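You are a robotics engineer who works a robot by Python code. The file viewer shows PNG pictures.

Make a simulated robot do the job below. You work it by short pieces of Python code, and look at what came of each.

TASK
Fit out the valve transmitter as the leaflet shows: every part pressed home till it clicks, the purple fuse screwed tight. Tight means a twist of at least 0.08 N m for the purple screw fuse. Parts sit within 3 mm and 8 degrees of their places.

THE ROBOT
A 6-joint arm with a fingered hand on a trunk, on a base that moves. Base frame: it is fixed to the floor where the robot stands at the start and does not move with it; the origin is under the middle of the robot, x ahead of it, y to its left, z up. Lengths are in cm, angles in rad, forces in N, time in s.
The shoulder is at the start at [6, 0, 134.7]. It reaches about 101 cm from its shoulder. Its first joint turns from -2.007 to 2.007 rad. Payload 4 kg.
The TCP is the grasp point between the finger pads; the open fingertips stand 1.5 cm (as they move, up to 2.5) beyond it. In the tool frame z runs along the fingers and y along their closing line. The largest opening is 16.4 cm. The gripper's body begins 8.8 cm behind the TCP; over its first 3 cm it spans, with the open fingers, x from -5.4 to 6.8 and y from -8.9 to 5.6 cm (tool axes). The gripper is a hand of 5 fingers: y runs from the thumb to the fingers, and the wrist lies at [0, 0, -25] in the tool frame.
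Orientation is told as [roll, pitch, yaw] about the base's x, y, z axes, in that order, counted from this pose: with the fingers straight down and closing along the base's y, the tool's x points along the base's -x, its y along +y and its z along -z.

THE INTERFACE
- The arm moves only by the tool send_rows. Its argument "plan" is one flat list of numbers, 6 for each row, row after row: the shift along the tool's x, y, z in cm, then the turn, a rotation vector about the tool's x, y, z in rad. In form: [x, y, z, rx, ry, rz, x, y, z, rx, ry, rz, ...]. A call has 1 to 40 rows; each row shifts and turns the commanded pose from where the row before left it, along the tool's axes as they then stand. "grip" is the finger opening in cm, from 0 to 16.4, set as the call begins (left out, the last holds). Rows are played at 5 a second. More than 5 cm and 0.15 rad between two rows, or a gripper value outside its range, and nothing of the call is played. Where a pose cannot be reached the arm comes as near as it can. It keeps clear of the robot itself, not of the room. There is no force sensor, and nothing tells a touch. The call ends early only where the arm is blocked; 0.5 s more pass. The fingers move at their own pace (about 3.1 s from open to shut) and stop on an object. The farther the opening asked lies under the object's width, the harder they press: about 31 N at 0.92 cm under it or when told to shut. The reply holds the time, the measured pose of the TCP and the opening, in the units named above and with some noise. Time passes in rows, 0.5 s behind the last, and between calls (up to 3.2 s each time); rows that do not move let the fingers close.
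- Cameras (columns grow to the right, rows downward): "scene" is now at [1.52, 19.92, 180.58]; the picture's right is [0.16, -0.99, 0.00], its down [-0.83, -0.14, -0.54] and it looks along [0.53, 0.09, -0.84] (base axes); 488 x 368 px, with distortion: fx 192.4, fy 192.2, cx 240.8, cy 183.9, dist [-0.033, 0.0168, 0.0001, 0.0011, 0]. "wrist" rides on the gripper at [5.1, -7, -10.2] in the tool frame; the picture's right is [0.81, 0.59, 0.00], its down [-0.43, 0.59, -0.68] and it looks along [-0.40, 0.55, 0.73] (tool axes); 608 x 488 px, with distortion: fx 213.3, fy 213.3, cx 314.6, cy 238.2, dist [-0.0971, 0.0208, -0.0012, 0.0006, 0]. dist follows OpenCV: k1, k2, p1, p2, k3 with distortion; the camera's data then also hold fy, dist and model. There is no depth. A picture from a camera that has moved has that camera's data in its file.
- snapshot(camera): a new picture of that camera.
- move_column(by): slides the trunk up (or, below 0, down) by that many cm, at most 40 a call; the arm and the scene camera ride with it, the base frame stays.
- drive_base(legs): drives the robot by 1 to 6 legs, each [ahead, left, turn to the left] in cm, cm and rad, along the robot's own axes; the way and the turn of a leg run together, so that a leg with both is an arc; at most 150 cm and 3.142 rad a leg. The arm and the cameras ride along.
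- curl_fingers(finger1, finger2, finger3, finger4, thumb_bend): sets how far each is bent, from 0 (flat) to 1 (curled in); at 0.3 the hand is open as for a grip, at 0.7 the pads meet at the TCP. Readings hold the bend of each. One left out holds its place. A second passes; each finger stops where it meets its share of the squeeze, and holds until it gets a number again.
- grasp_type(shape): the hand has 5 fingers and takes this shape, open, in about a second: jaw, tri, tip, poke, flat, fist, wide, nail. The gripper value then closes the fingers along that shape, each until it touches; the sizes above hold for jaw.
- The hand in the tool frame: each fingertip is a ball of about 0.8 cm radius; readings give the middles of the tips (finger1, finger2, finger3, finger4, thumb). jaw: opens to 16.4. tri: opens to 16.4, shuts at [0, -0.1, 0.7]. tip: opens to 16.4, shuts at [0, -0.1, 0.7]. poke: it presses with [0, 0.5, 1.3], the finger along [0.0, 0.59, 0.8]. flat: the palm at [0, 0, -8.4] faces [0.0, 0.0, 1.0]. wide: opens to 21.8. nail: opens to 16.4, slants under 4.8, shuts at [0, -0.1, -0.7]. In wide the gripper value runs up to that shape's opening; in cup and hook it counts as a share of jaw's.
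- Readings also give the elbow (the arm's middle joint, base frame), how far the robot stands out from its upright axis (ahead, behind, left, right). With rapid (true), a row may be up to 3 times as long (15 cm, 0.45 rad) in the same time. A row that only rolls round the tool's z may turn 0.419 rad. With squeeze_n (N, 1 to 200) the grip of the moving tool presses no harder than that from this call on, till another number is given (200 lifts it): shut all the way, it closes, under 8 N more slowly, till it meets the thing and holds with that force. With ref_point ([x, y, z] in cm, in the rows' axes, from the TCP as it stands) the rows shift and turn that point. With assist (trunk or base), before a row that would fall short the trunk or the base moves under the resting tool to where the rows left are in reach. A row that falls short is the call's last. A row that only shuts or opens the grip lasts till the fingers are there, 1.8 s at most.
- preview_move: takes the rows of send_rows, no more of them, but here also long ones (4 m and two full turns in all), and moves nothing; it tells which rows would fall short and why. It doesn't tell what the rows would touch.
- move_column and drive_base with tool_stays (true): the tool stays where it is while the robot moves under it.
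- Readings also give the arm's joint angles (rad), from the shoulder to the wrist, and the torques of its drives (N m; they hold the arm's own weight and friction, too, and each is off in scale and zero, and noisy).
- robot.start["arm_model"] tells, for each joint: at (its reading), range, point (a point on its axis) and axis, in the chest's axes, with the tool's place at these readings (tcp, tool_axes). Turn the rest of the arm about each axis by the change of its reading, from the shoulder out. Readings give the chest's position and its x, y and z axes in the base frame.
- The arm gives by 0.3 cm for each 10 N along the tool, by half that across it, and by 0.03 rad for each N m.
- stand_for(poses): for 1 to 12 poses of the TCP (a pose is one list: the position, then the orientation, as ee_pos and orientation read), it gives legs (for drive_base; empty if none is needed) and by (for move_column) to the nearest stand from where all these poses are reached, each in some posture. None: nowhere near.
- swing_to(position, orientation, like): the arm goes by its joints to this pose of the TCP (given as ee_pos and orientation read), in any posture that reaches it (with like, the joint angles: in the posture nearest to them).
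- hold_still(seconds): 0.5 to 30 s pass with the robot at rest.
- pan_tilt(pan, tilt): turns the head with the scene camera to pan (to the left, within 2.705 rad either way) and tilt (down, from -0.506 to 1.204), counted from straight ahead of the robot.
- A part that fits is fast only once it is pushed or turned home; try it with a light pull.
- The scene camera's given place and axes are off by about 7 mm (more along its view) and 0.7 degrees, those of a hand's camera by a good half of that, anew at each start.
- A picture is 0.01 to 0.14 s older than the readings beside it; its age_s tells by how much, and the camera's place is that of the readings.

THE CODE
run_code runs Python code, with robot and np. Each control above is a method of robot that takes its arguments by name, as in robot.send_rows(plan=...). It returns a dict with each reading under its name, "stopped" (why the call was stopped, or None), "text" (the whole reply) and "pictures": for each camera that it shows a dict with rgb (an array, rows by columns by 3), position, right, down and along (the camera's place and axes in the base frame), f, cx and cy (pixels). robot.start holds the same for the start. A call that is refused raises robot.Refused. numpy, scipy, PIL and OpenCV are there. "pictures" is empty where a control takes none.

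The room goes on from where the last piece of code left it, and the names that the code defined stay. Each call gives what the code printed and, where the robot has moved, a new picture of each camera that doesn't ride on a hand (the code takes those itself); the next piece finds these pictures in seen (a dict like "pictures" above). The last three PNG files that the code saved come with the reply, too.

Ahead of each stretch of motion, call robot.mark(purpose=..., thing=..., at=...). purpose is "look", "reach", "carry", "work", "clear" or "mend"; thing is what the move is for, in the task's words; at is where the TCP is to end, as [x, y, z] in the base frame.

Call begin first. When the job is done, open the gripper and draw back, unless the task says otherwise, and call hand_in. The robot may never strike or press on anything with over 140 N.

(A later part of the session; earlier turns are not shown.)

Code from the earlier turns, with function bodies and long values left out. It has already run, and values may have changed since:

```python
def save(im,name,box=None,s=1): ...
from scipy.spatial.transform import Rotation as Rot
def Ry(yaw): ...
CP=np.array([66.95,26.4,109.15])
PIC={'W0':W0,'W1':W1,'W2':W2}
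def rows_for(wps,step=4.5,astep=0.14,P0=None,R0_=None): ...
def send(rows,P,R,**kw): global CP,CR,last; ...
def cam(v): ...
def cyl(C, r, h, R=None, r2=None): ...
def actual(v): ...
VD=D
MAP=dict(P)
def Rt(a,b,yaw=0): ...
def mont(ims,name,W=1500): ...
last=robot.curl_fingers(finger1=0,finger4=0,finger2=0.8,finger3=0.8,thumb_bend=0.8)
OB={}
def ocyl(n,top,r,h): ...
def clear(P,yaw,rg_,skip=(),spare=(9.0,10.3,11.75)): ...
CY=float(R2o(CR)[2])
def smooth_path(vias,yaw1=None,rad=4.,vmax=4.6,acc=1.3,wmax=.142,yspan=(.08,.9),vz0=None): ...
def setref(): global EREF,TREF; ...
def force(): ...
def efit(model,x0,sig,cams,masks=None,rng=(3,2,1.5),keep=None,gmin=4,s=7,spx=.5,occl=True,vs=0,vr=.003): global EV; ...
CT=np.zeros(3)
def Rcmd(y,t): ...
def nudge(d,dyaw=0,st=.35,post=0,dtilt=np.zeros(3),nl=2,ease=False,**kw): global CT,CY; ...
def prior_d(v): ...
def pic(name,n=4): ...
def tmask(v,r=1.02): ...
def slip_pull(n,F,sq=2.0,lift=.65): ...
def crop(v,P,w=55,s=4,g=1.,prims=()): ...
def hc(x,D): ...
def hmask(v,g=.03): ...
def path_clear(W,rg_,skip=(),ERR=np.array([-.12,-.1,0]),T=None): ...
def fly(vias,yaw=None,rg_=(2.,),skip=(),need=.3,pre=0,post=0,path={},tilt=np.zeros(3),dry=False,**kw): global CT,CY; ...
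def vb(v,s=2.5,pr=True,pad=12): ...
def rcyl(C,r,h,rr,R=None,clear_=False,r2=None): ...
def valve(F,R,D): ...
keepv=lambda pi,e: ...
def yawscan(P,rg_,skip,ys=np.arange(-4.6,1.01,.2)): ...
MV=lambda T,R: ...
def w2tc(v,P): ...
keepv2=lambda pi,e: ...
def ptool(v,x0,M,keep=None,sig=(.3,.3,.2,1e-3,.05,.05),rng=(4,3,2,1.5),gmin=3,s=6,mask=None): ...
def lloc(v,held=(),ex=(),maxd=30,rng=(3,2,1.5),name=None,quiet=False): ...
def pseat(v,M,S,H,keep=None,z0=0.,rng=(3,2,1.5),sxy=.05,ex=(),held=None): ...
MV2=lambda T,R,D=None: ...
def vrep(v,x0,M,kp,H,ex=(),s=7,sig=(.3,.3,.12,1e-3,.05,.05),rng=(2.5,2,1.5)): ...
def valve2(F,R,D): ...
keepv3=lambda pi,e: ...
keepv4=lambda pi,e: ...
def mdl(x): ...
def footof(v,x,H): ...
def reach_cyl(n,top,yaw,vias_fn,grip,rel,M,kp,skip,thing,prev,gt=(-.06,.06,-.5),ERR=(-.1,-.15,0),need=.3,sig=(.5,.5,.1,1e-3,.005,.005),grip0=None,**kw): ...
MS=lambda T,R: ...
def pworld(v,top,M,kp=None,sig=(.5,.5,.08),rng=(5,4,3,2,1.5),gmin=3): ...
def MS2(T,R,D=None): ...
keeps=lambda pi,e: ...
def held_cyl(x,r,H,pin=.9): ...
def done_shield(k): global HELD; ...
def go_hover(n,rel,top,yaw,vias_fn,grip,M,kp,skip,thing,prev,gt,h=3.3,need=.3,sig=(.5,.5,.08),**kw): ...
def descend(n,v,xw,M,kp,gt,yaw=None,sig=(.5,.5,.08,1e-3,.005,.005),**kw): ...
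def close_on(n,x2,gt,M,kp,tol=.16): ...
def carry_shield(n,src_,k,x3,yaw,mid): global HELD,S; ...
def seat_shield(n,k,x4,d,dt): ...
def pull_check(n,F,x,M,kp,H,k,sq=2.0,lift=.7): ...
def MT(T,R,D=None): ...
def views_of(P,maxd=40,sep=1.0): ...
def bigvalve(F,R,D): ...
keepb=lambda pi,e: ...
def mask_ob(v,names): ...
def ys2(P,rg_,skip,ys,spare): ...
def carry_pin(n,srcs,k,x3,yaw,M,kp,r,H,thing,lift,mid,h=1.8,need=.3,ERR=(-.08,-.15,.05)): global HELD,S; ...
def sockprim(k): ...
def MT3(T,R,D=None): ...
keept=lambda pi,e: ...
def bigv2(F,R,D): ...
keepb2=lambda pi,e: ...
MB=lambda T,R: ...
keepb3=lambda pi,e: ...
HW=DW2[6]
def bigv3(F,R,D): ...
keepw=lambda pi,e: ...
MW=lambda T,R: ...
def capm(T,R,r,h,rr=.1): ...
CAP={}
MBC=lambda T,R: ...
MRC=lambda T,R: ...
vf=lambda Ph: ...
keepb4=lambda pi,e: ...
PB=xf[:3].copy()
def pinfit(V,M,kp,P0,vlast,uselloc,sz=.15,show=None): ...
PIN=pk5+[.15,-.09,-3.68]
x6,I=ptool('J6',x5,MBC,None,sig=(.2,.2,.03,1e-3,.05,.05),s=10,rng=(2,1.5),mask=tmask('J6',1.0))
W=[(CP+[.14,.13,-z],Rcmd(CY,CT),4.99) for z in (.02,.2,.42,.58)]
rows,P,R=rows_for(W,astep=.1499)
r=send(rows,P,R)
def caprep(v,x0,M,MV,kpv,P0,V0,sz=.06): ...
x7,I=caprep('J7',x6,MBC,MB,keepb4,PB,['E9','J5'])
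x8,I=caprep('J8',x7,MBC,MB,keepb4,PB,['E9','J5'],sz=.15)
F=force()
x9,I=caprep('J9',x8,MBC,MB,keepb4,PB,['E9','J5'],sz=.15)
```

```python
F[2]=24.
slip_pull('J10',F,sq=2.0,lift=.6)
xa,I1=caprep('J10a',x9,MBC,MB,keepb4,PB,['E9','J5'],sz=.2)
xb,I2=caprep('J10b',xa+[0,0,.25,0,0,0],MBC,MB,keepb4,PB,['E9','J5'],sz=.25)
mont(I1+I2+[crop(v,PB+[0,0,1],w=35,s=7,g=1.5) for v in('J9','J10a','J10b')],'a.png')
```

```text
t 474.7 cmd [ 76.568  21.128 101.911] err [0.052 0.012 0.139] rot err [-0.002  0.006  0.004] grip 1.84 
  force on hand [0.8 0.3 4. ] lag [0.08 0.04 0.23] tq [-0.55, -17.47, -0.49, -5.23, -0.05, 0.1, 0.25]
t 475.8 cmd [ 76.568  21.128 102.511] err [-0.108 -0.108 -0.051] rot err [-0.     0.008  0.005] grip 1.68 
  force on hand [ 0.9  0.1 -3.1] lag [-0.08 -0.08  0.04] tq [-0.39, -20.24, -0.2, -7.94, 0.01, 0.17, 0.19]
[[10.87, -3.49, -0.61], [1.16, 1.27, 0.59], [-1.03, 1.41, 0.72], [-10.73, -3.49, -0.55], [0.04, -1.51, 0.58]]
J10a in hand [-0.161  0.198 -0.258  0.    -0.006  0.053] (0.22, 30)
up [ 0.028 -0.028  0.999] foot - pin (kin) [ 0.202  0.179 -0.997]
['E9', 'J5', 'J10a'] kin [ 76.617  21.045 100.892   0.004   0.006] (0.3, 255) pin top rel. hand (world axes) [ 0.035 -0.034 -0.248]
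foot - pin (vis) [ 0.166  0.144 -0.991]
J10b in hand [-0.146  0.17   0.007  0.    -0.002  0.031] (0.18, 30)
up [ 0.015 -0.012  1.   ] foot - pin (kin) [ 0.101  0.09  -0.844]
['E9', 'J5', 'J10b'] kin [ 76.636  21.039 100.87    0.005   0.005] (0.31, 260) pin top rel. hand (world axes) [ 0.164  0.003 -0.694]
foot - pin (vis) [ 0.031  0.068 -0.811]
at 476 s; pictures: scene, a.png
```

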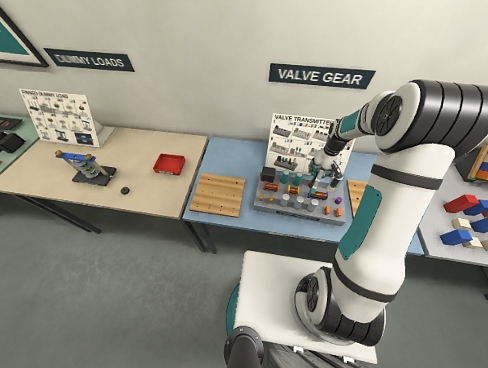

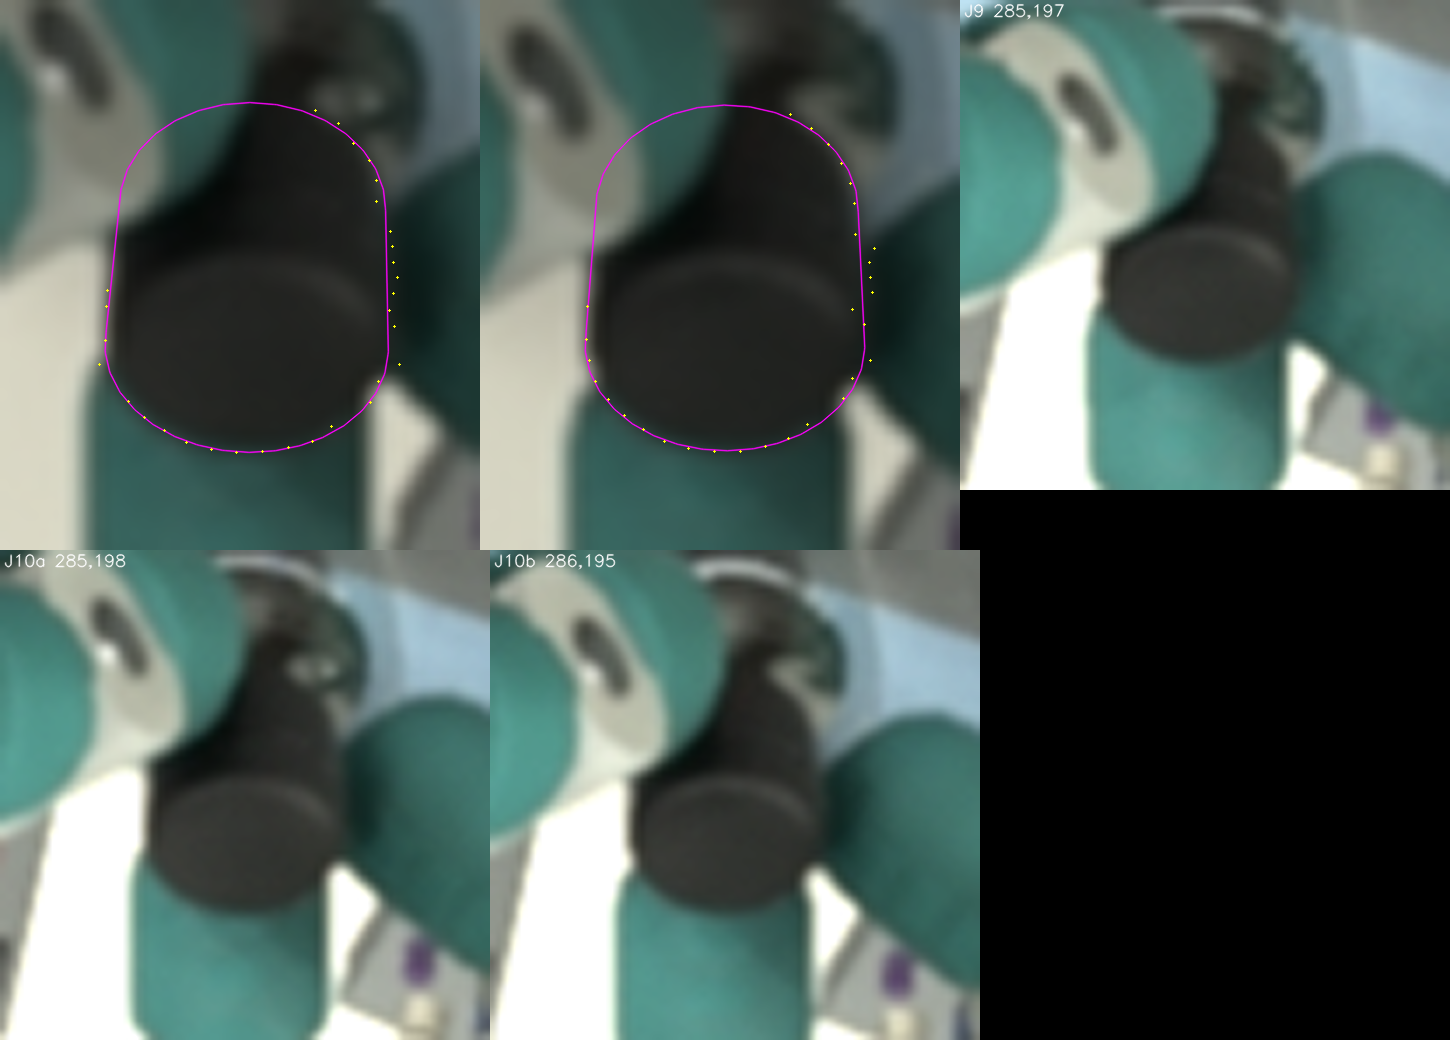

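```python
HELD=None;ocyl('p_bc',PB+[0,0,1.62],.9,1.6)
GC=np.array([-.16,-.13,.30]);topR=np.r_[CAP['rc'][:2]+[.04,.05],88.86];YR=-.7
Ph=topR-Ry(YR)@GC+[.08,.15,3.3]
vf=lambda Ph:[CP+[0,0,4.2],[70.5,11,107.5],[69.5,-6,103],Ph+[.2,1,4.5],Ph]
W=smooth_path(vf(Ph),YR);print(len(W),[path_clear([w],(3.8/2+.8,),['rboard'])[:2] for w in W])
assert path_clear(W,(2.7,),['rboard'])[0]>.6
xw,I=go_hover('K1','J11',topR,YR,vf,3.8,MRC,None,['rboard'],'red cap','black cap',GC,need=.5)
mont(I+[crop('J11',PB+[0,0,0],w=45,s=8,g=1.5)],'a.png');save(PIC['K1']['rgb'],'b.png',s=1.6)
```

```text
15 [(0.68, 'p_bc'), (1.76, 'p_bc'), (2.18, 'p_wv'), (2.18, 'p_wv'), (2.07, 'p_wv'), (3.84, 'p_wv'), (6.48, 'p_wv'), (9.17, 'p_wv'), (12.42, 'p_wv'), (10.47, 'rc'), (8.04, 'rc'), (5.96, 'rc'), (3.96, 'rc'), (2.64, 'rc'), (2.16, 'rc')]
t 477.5 cmd [ 76.568  21.128 102.511] err [-0.098 -0.108 -0.011] rot err [-0.     0.008  0.005] grip 3.92 
rows 15 clearance (0.69, 'p_bc', 0)
t 481.7 cmd [ 69.017 -19.225  92.46 ] err [ 0.143 -0.105 -0.14 ] rot err [-0.001 -0.001  0.001] grip 3.93 
K1 world [ 68.938 -19.559  88.868] moved [-0.038  0.019  0.008] (0.07, 37)
at 482 s; pictures: scene, a.png, b.png
```

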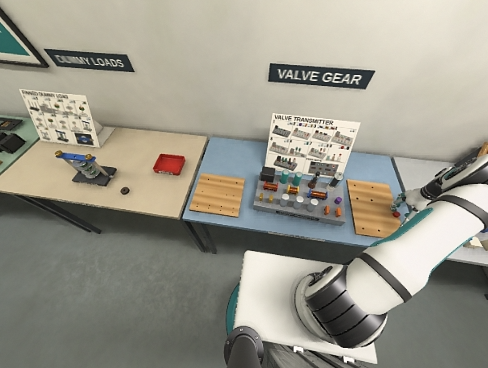

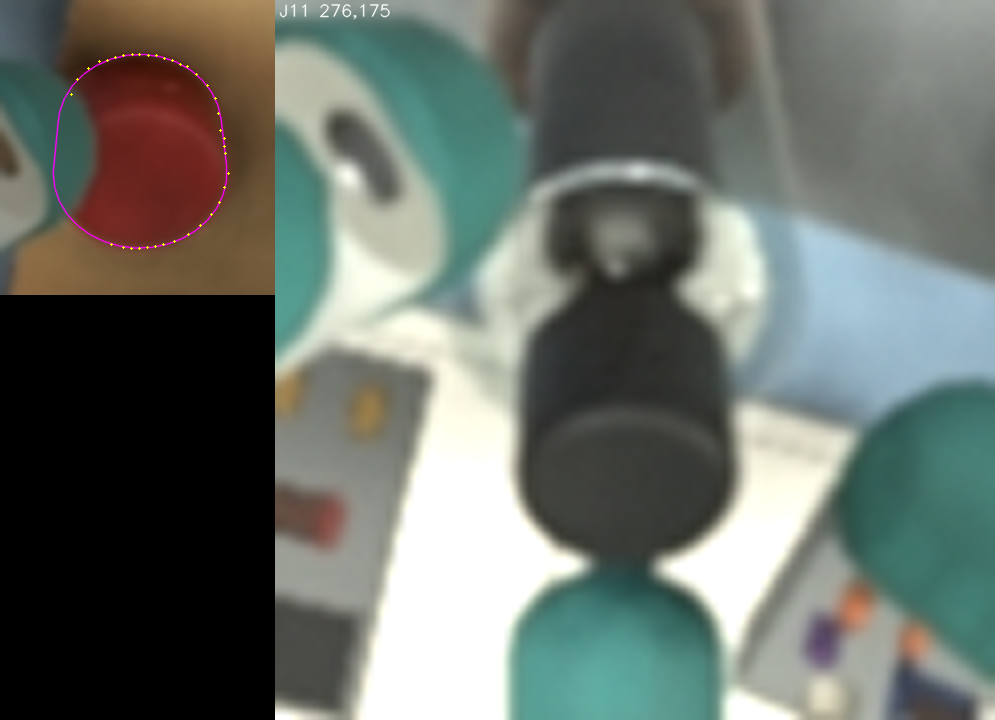

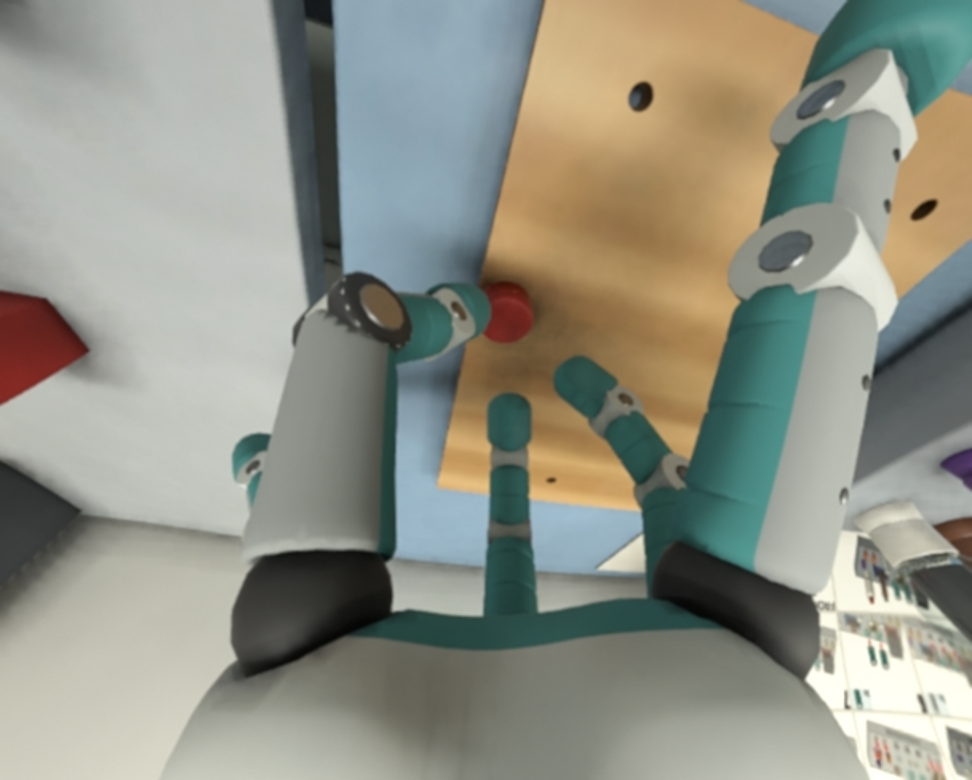

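```python
GC=np.array([-.16,-.1,.36])
x2,I=descend('K2','K1',xw,MRC,None,GC)
print(last['fingertips'],last['ee_pos'])
mont(I+[crop('K2',xw-[0,0,.7],w=50,s=7,g=1.3)],'a.png')
```

```text
t 482.7 cmd [ 68.883 -19.257  89.253] err [ 0.077  0.047 -0.123] rot err [ 0.001 -0.002  0.001] grip 3.93 
K2 in hand [-0.155 -0.351  0.291 -0.     0.002 -0.001] (0.19, 52)
[[11.18, -3.53, -0.94], [1.57, 2.18, 0.57], [-1.58, 2.15, 0.65], [-11.3, -3.63, -1.11], [0.06, -2.64, 0.61]] [68.96, -19.21, 89.13]
at 483 s; pictures: scene, a.png
```

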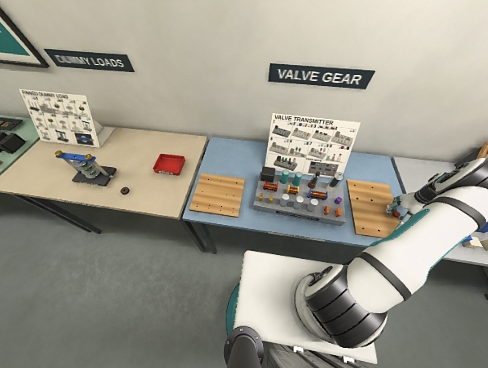

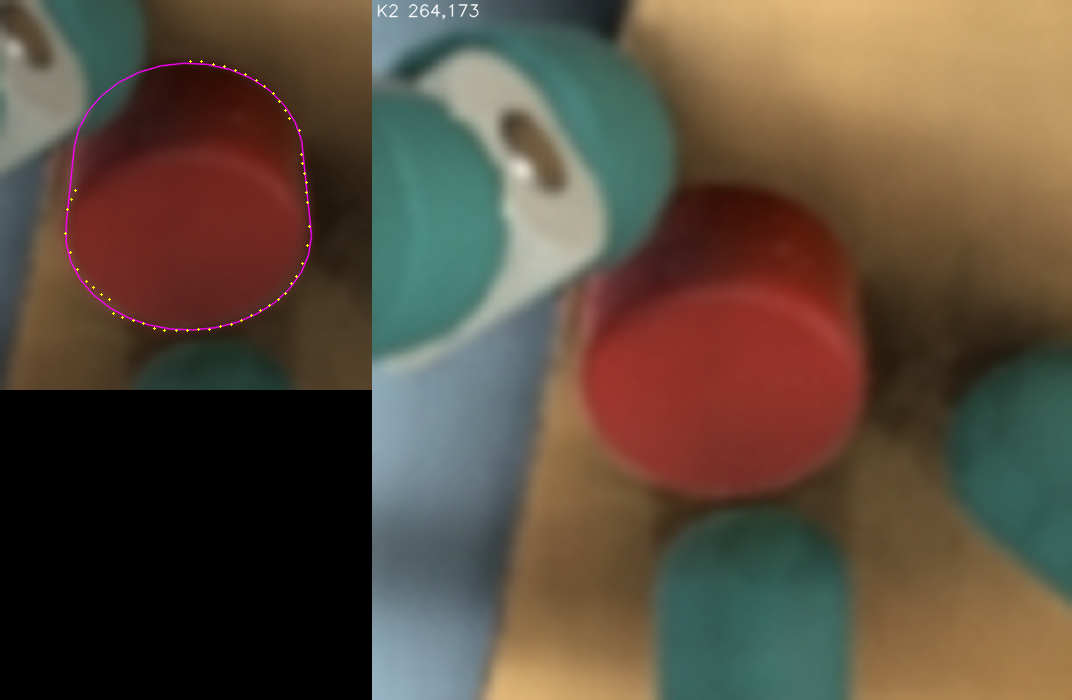

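```python
x3,I=close_on('K3',x2,GC,MRC,None,tol=.3)
print(last['ee_pos'],PIC['K2']['r']['joint torques'],last['joint torques'])
mont(I+[crop('K3',xw-[0,0,.7],w=50,s=7,g=1.3)],'a.png')
```

```text
t 484.2 cmd [ 68.883 -19.257  89.253] err [ 0.097 -0.063 -0.173] rot err [ 0.001 -0.002  0.001] grip 2.01 
[[10.62, -3.41, -0.46], [1.09, 1.48, 0.61], [-1.11, 1.56, 0.7], [-10.79, -3.48, -0.56], [0.0, -1.56, 0.65]]
K3 in hand [-0.114  0.085  0.259 -0.    -0.022  0.004] (0.18, 44)
[68.98, -19.32, 89.08] [-0.8, -26.43, -0.54, -8.04, -0.06, -0.23, 0.37] [-0.28, -25.85, -0.19, -6.94, -0.01, -0.14, 0.17]
at 484 s; pictures: scene, a.png
```

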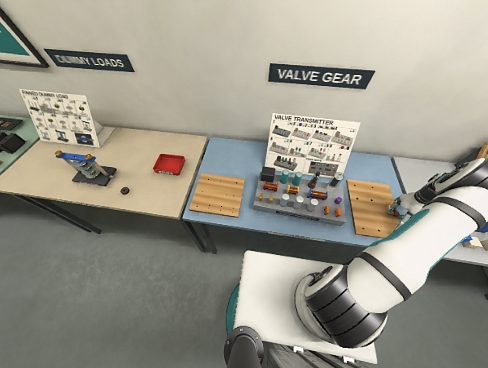

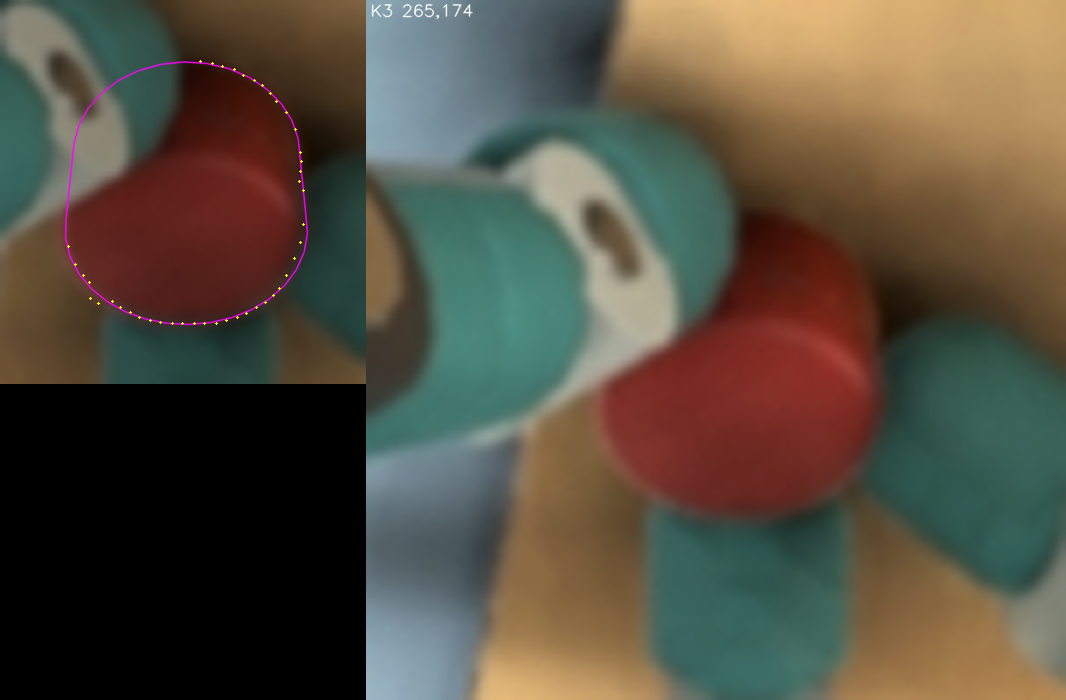

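```python
PW0=MAP['white']+[0,0,HW+.15]
V=['H9','J5','J6','J11']
for v in V: VD[v]=prior_d(v)
xf,e,I=efit3(lambda x:MW(x[:3],Rot.from_rotvec([x[3],x[4],0]).as_matrix()),np.r_[PW0,0,0],[.3,.3,.2,.01,.01],[cam(v) for v in V],masks=[hmask(v)*tmask(v,1.05) for v in V],rng=(4,3,2,1.5),keep=keepw,vs=.06,vr=.002,s=4,gmin=2)
print(xf,xf[:3]-PW0,e,EV);mont(I,'a.png');PW=xf[:3].copy()
ocyl('p_wv',PW,2.3,HW+1.1);ocyl('p_wvp',PW+[0,0,.95],.5,1)
OB0=dict(OB);OB.pop('rc');HELD=held_cyl(x3,.74,1.5,pin=0);HELD=np.r_[HELD,[[x3[0]+.7*np.cos(a),x3[1]+.7*np.sin(a),x3[2]+.9,.62] for a in np.arange(8)*np.pi/4]]
tgt=PW+[0,0,.88+2.0+1.5+.2]-Ry(YR)@np.r_[x3[:2],0]+[.05,.12,0];print(tgt)
for vias in [[CP+[0,0,10],[71.5,-6,108],tgt+[-.8,-2.5,1.8],tgt],[CP+[0,0,8],[72.5,-1,110],tgt+[-.5,-1.5,1.8],tgt]]:
    W=smooth_path(vias,YR);print(len(W),[path_clear([w],(1.95,),['rboard'])[:2] for w in W])
OB.update(OB0)
```

```text
[ 76.111  12.157 103.628  -0.005  -0.012] [-0.152  0.027 -0.062] (0.22, 736) [[ 0.001 -0.    -0.     0.014 -0.031  0.016]
 [-0.     0.001  0.     0.02   0.028  0.003]
 [-0.001  0.    -0.    -0.005 -0.011 -0.006]
 [ 0.    -0.    -0.    -0.023  0.014 -0.007]]
[ 76.018  12.285 108.208]
14 [(6.75, 'blocks'), (6.75, 'blocks'), (6.75, 'blocks'), (8.12, 'blocks'), (11.56, 'blocks'), (15.5, 'blocks'), (12.62, 'leaflet'), (9.86, 'leaflet'), (7.35, 'p_wv'), (4.99, 'p_wv'), (3.77, 'p_wvp'), (2.94, 'held-p_wvp'), (2.16, 'held-p_wvp'), (1.85, 'held-p_wvp')]
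14 [(6.75, 'blocks'), (6.75, 'blocks'), (7.02, 'blocks'), (9.31, 'blocks'), (12.89, 'blocks'), (14.56, 'p_wv'), (11.89, 'leaflet'), (9.7, 'leaflet'), (7.7, 'p_wv'), (5.33, 'p_wv'), (3.94, 'p_wvp'), (3.12, 'held-p_wvp'), (2.26, 'held-p_wvp'), (1.85, 'held-p_wvp')]
at 484 s; pictures: a.png
```

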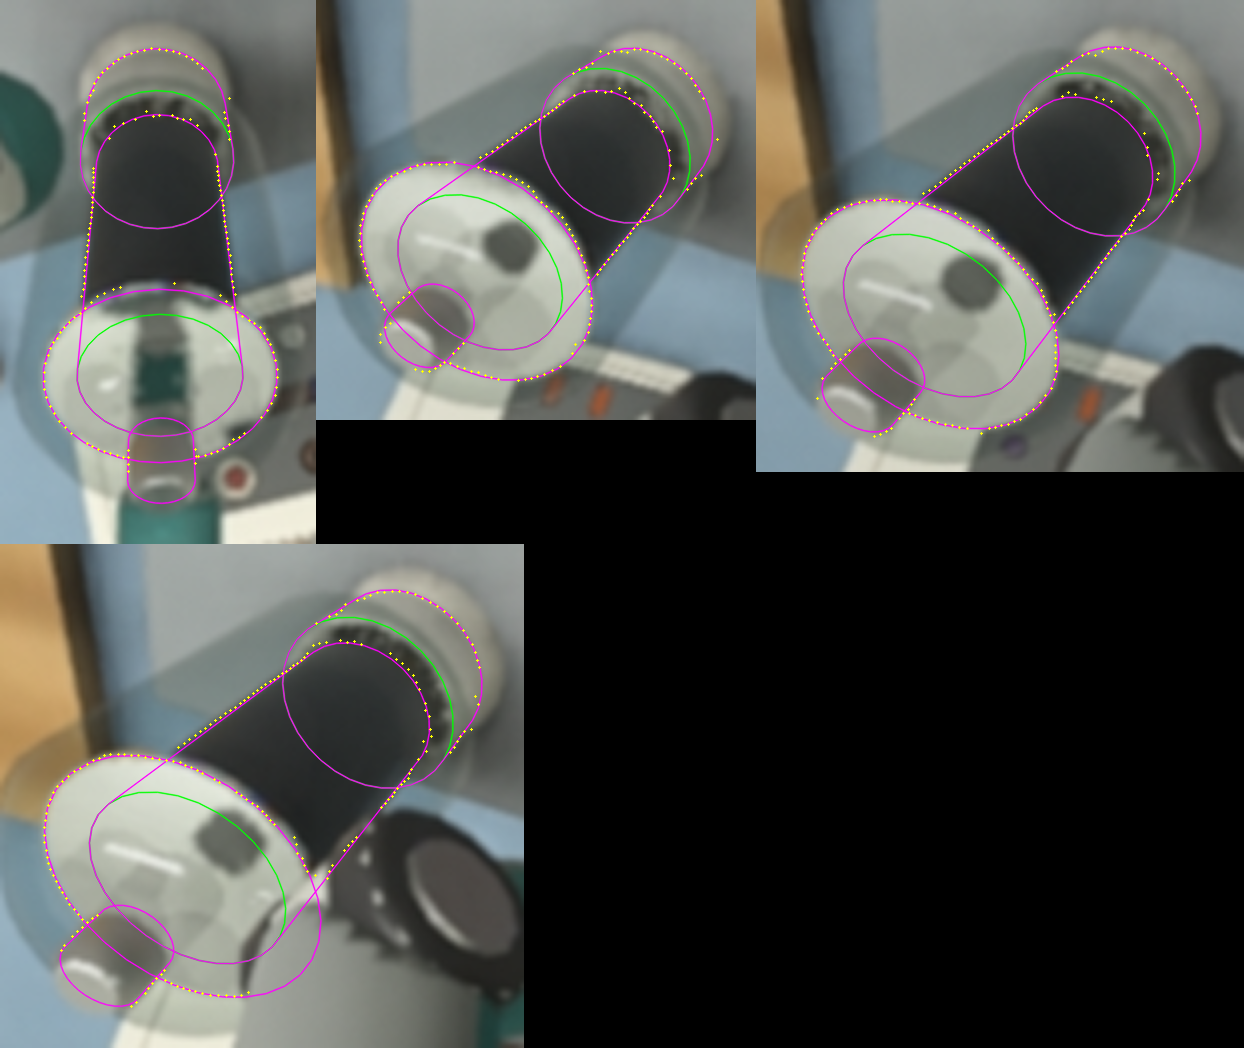

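```python
OB.pop('rc');tgt=PW+[0,0,1.03+1.8+1.5+.2]-Ry(YR)@np.r_[x3[:2],0]+[.05,.12,0]
robot.mark(purpose='carry',thing='red cap',at=[float(a) for a in tgt])
fly([CP+[0,0,8],[72.5,-1,109.6],tgt+[-.5,-1.5,1.8],tgt],YR,rg_=(1.95,),skip=['rboard'],need=1.)
pic('K4');setref();print(last['fingertips'])
x4,I=ptool('K4',x3,MRC,None,sig=(.3,.3,.1,1e-3,.15,.15),s=10,rng=(3,2,1.5),mask=tmask('K4',1.0))
save(PIC['K4']['rgb'],'b.png',s=1.6);mont(I+[crop('K4',PW+[0,0,1],w=55,s=7,g=1.2)],'a.png')
```

```text
rows 14 clearance (1.8, 'held-p_wvp', 13)
t 488.3 cmd [ 76.018  12.285 108.158] err [ 0.002 -0.175 -0.088] rot err [-0.001 -0.002  0.001] grip 2.08 
[[8.86, -2.77, 0.51], [0.9, 1.39, 0.53], [-1.2, 1.49, 0.74], [-8.92, -2.89, 0.52], [-0.04, -1.76, 0.64]]
K4 in hand [-0.202 -0.018  0.225 -0.    -0.073  0.014] (0.2, 44)
at 488 s; pictures: scene, b.png, a.png
```

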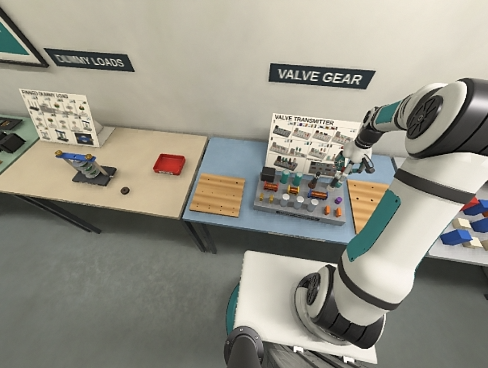

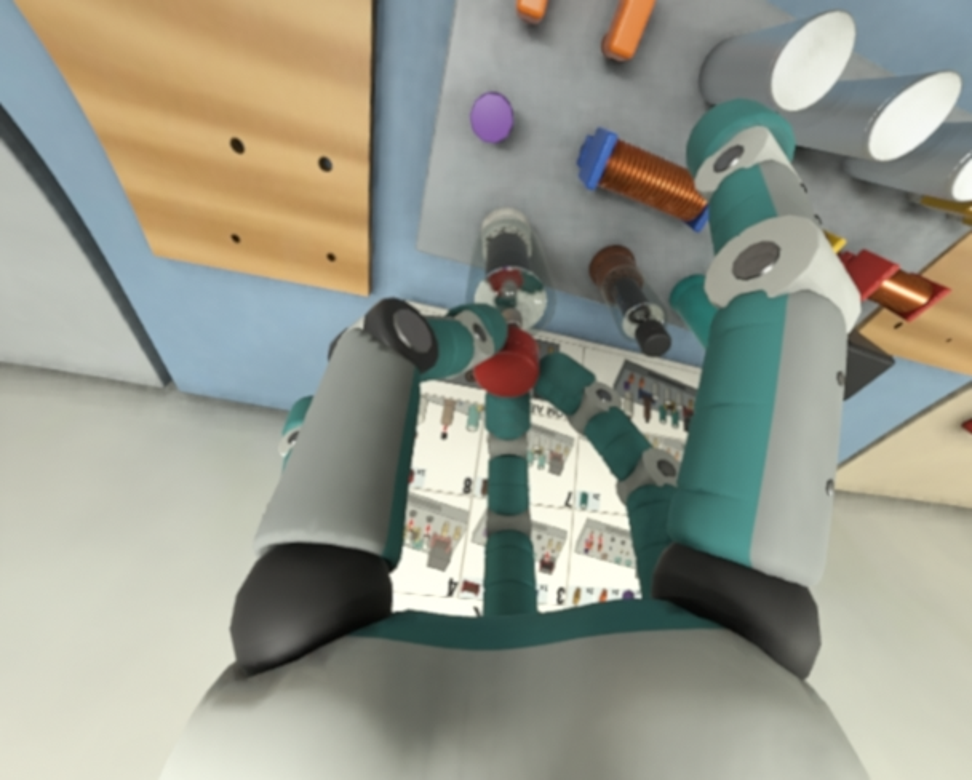

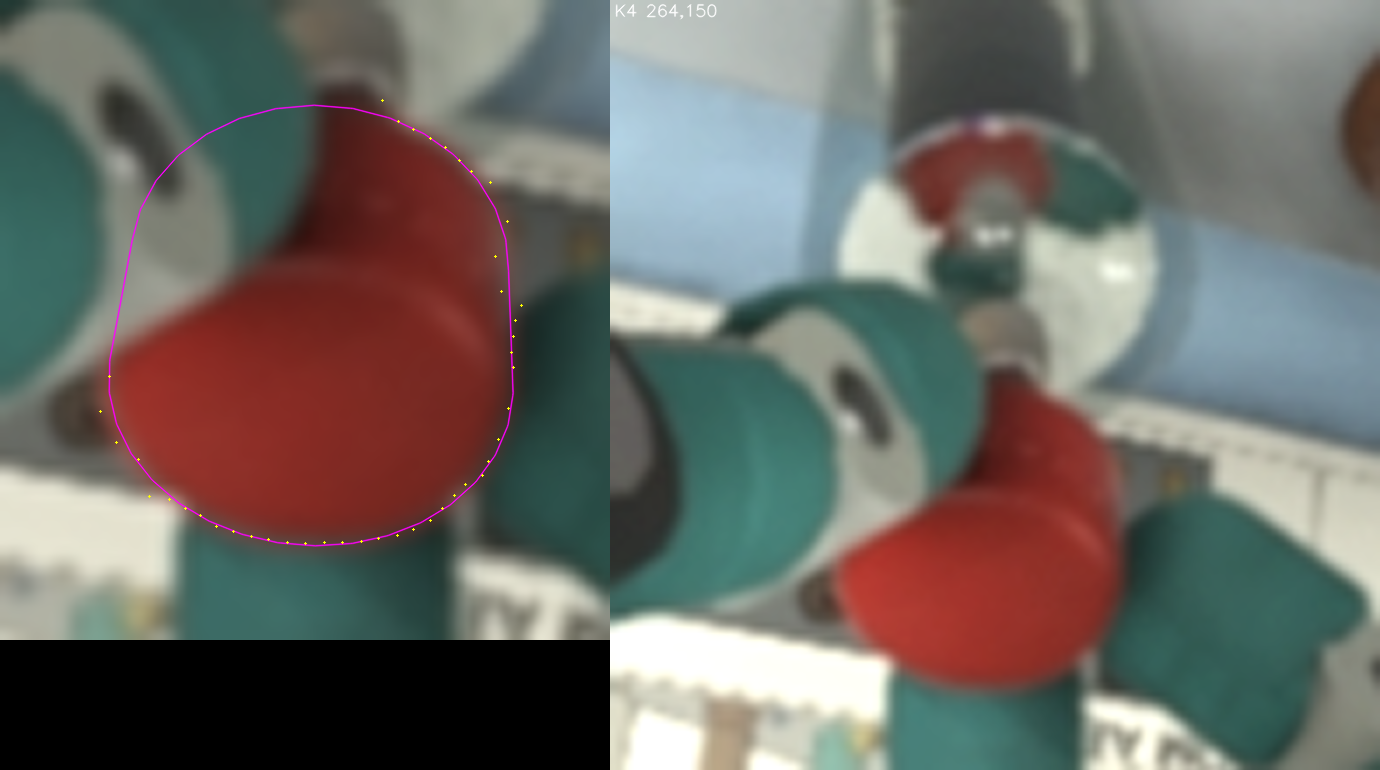

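```python
MRC2=lambda T,R:[cyl(np.array(T)-R[:,2]*.035,1.271-.02,1.43,R)]
II=[]
for v,x_ in(('K2',x2),('K3',x3),('K4',x4)):
    xx,I=ptool(v,x_,MRC2,None,sig=(.3,.3,.05,1e-3,.15,.15),s=8,rng=(2,1.5,1.2),mask=tmask(v,1.0));II+=I
mont(II,'a.png')
for V in (['H9','J5','J11','K4'],['K4']):
    rel=pinfit(V,MW,keepw,PW,'K4',0,sz=.1,show='c.png')
for x_ in (x4,xx):
    p,R=actual('K4');up=R@Rt(x_[4],x_[5])[:,2];print('cap foot rel. hand',R@x_[:3]-up*1.5,'up',up)
```

```text
K2 in hand [-0.158 -0.34   0.279  0.     0.014  0.018] (0.27, 85)
K3 in hand [-0.158  0.102  0.256 -0.    -0.021  0.059] (0.16, 62)
K4 in hand [-0.241  0.041  0.21  -0.    -0.034  0.082] (0.18, 55)
['H9', 'J5', 'J11', 'K4'] kin [ 76.107  12.158 103.617  -0.006  -0.011] (0.24, 628) pin top rel. hand (world axes) [ 0.077  0.066 -3.566]
['K4'] kin [ 76.151  12.191 103.594  -0.006  -0.003] (0.34, 88) pin top rel. hand (world axes) [ 0.134  0.077 -3.591]
cap foot rel. hand [ 0.2   -0.047 -1.721] up [-0.037 -0.064  0.997]
cap foot rel. hand [ 0.152 -0.007 -1.704] up [ 0.039 -0.078  0.996]
at 488 s; pictures: a.png, c.png
```

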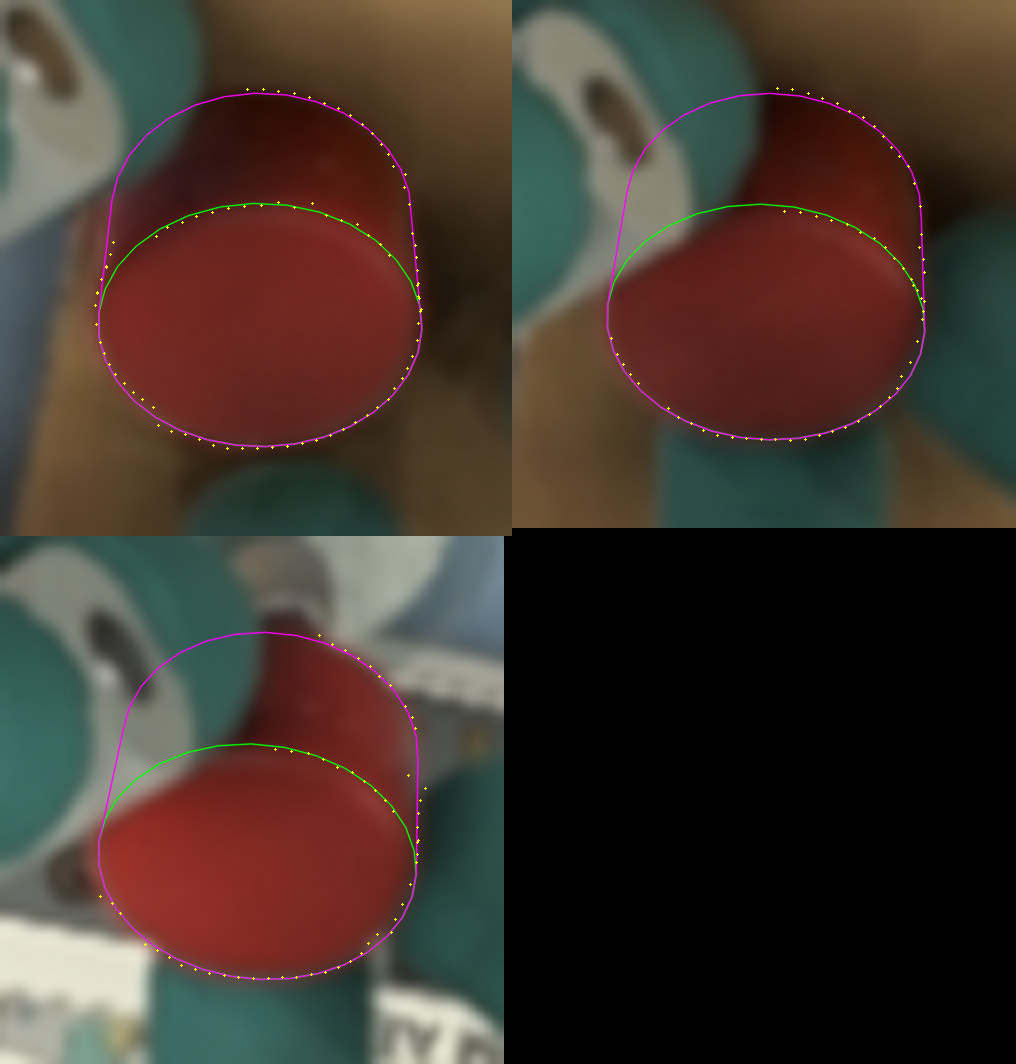

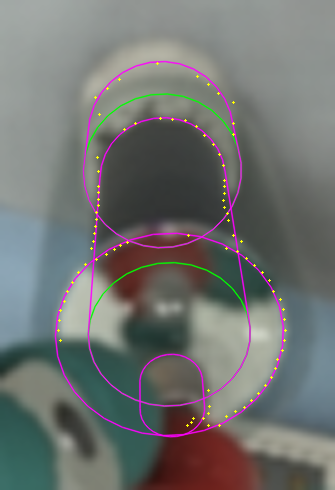

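```python
x4=np.array([-.235,.03,.22,0,-.05,.064])
pk,R4=actual('K4');eo=pk-CP;print(eo);up=R4@Rt(x4[4],x4[5])[:,2];print(up)
PIN=pk+[.10,.07,-3.44]
dt=np.cross(up,[0,0,1.])*.9;ft=Rot.from_rotvec(dt).as_matrix()@(R4@x4[:3]-up*1.5)
en=np.array([.5*eo[0],-.1,-.07]);tg=PIN-ft-en+[0,0,.2];print(tg-CP,dt)
print(clear(tg-[0,0,1.5],Rcmd(CY,dt),(1.95,2.7),['p_wv','p_wvp']))
robot.mark(purpose='work',thing='red cap',at=[float(a) for a in PIN-ft-[0,0,.9]])
nudge(tg-CP,st=.5,dtilt=dt,ease=True,nl=3);force();pic('K5')
def caprep2(v,x0,V0,sz=.04):
    x_,I=ptool(v,x0,MRC2,None,sig=(.2,.2,sz,1e-3,.08,.08),s=8,rng=(2,1.5,1.2),mask=tmask(v,1.0))
    p,R=actual(v);up=R@Rt(x_[4]-.017,x_[5]-.018)[:,2];ft=R@x_[:3]-up*1.5;print('up',up,'foot - pin (kin)',p+ft-PIN)
    d=ft-pinfit(V0+[v],MW,keepw,PW,v,0,sz=.1)-[0,0,.13];u=(p-cam(v)['position'])[:2];u/=np.linalg.norm(u)
    print('foot - pin (vis)',d,'along-ray height if centred',round(d[2]+1.3*(d[:2]@u),3));return x_,I
x5,I=caprep2('K5',xx,['H9','J5','J11','K4'])
mont(I+[crop('K5',PW+[0,0,1],w=45,s=8,g=1.2)],'a.png')
```

```text
[ 0.    -0.171 -0.085]
[ 0.015 -0.079  0.997]
[-0.1    0.13  -1.548] [-0.071 -0.014  0.   ]
(4.24, 'p_bc')
t 489.5 cmd [ 75.918  12.415 106.611] err [ 0.012  0.015 -0.131] rot err [0.004 0.004 0.003] grip 1.96 
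  force on hand [0.3 0.7 0.7] lag [ 0.01   0.19  -0.042] tq [-0.61, -19.31, -0.32, -7.11, -0.12, -0.03, 0.33]
K5 in hand [-0.223 -0.022  0.202 -0.    -0.021  0.055] (0.21, 64)
up [-0.006  0.014  1.   ] foot - pin (kin) [-0.008  0.025  0.177]
['H9', 'J5', 'J11', 'K4', 'K5'] kin [ 76.099  12.179 103.621  -0.006  -0.013] (0.24, 736) pin top rel. hand (world axes) [ 0.147 -0.153 -1.978]
foot - pin (vis) [ 0.021 -0.042  0.159] along-ray height if centred 0.174
at 490 s; pictures: scene, a.png
```

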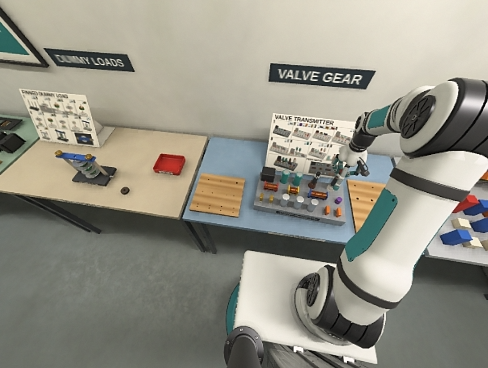

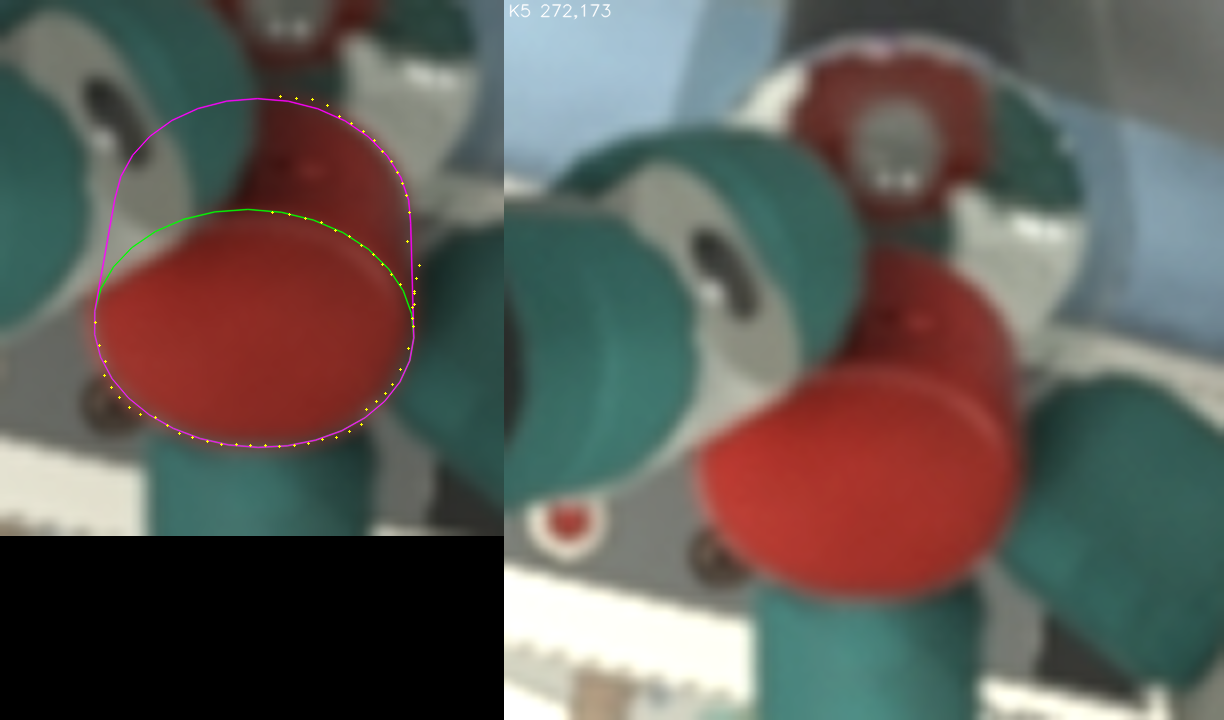

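```python
setref()
nudge([0,.02,-.72],st=.25);F=force();pic('K6');print(last['fingertips'])
x6,I=caprep2('K6',x5,['H9','J5','J11','K4'],sz=.06)
mont(I+[crop(v,PW+[0,0,1],w=40,s=7,g=1.2) for v in('K5','K6')],'a.png')
```

```text
t 490.4 cmd [ 75.918  12.435 105.891] err [0.072 0.055 0.019] rot err [0.004 0.004 0.003] grip 1.97 
  force on hand [-0.4 -0.6  0.1] lag [0.06 0.04 0.15] tq [-1.0, -18.78, -0.4, -7.51, 0.0, -0.06, 0.22]
[[8.86, -2.77, 0.51], [0.9, 1.39, 0.53], [-1.2, 1.51, 0.62], [-8.92, -2.89, 0.52], [-0.04, -1.68, 0.75]]
K6 in hand [-0.212 -0.03   0.195 -0.    -0.025  0.059] (0.22, 61)
up [-0.006  0.01   1.   ] foot - pin (kin) [ 0.011  0.115 -0.448]
['H9', 'J5', 'J11', 'K4', 'K6'] kin [ 76.114  12.169 103.614  -0.006  -0.012] (0.24, 745) pin top rel. hand (world axes) [ 0.162 -0.269 -1.355]
foot - pin (vis) [-0.008  0.083 -0.458] along-ray height if centred -0.446
at 490 s; pictures: scene, a.png
```

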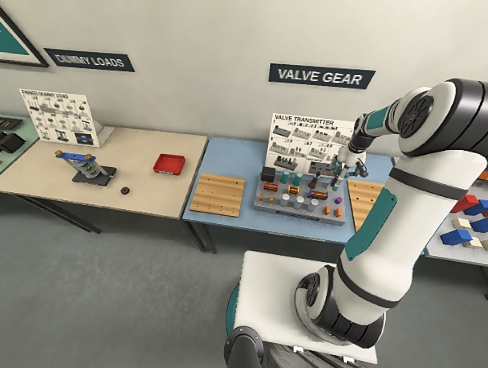

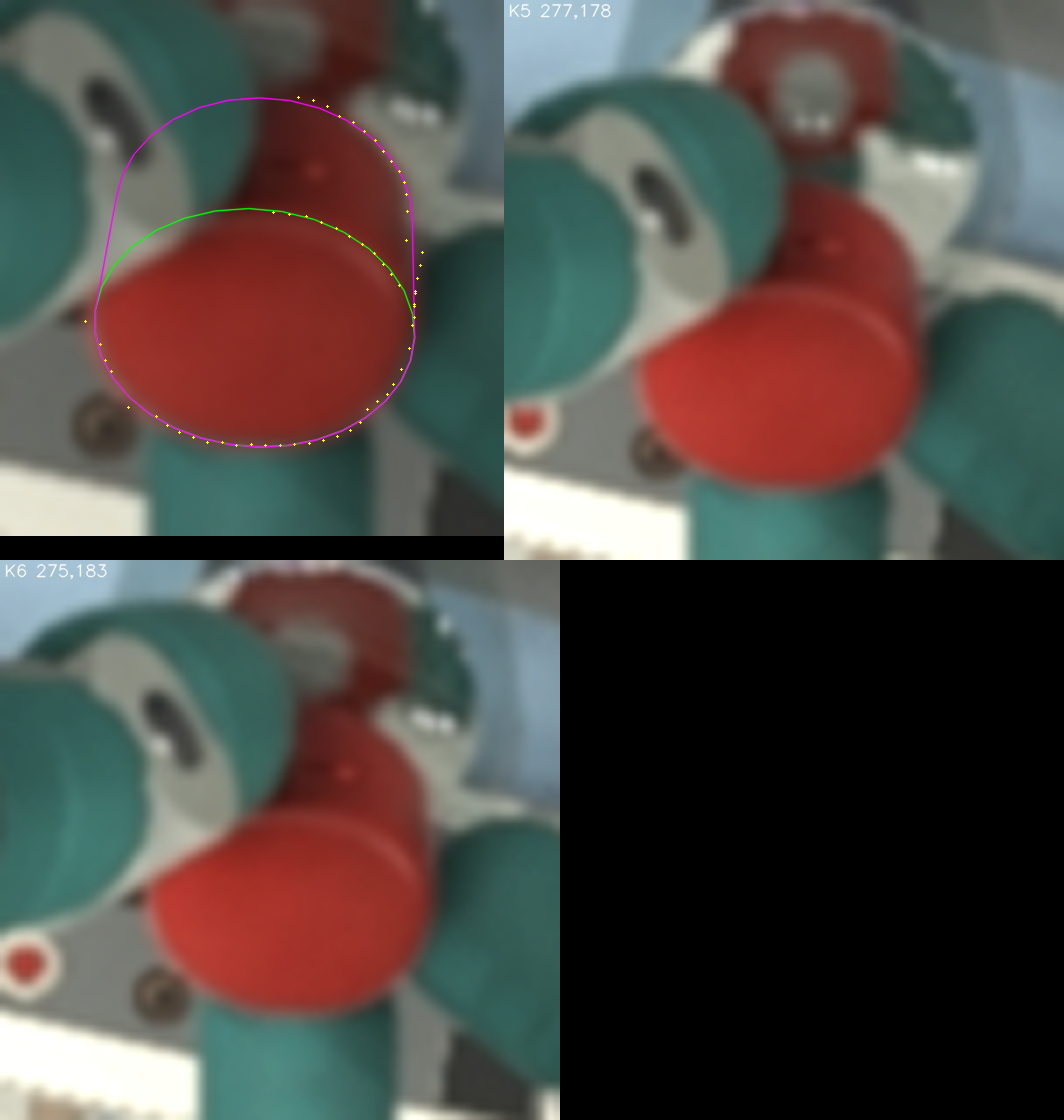

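```python
nudge([-.03,-.08,-1.72],st=.3,ease=True,post=1);F=force();pic('K7');print(last['fingertips'])
x7,I=caprep2('K7',x6+[0,0,-.15,0,0,0],['H9','J5','J11','K4'],sz=.15)
mont(I+[crop(v,PW+[0,0,1],w=40,s=7,g=1.2) for v in('K6','K7')],'a.png')
```

```text
t 492.1 cmd [ 75.888  12.355 104.171] err [ 0.302 -0.075  1.189] rot err [ 0.001 -0.006 -0.   ] grip 2.17 
  force on hand [-1.7  0.3 25.8] lag [ 0.29 -0.09  1.32] tq [-1.12, -5.6, -0.12, 0.58, 0.13, -0.23, 0.28]
[[8.86, -2.77, 0.51], [1.06, 1.26, 0.4], [-1.15, 1.51, 0.61], [-8.92, -2.89, 0.52], [0.03, -1.62, 0.61]]
K7 in hand [-0.262 -0.004 -0.148  0.    -0.036  0.068] (0.22, 67)
up [-0.016 -0.003  1.   ] foot - pin (kin) [ 0.204 -0.081 -0.61 ]
['H9', 'J5', 'J11', 'K4', 'K7'] kin [ 76.142  12.144 103.622  -0.005  -0.01 ] (0.25, 732) pin top rel. hand (world axes) [ 0.112 -0.139 -0.788]
foot - pin (vis) [ 0.106 -0.018 -0.679] along-ray height if centred -0.549
at 492 s; pictures: scene, a.png
```

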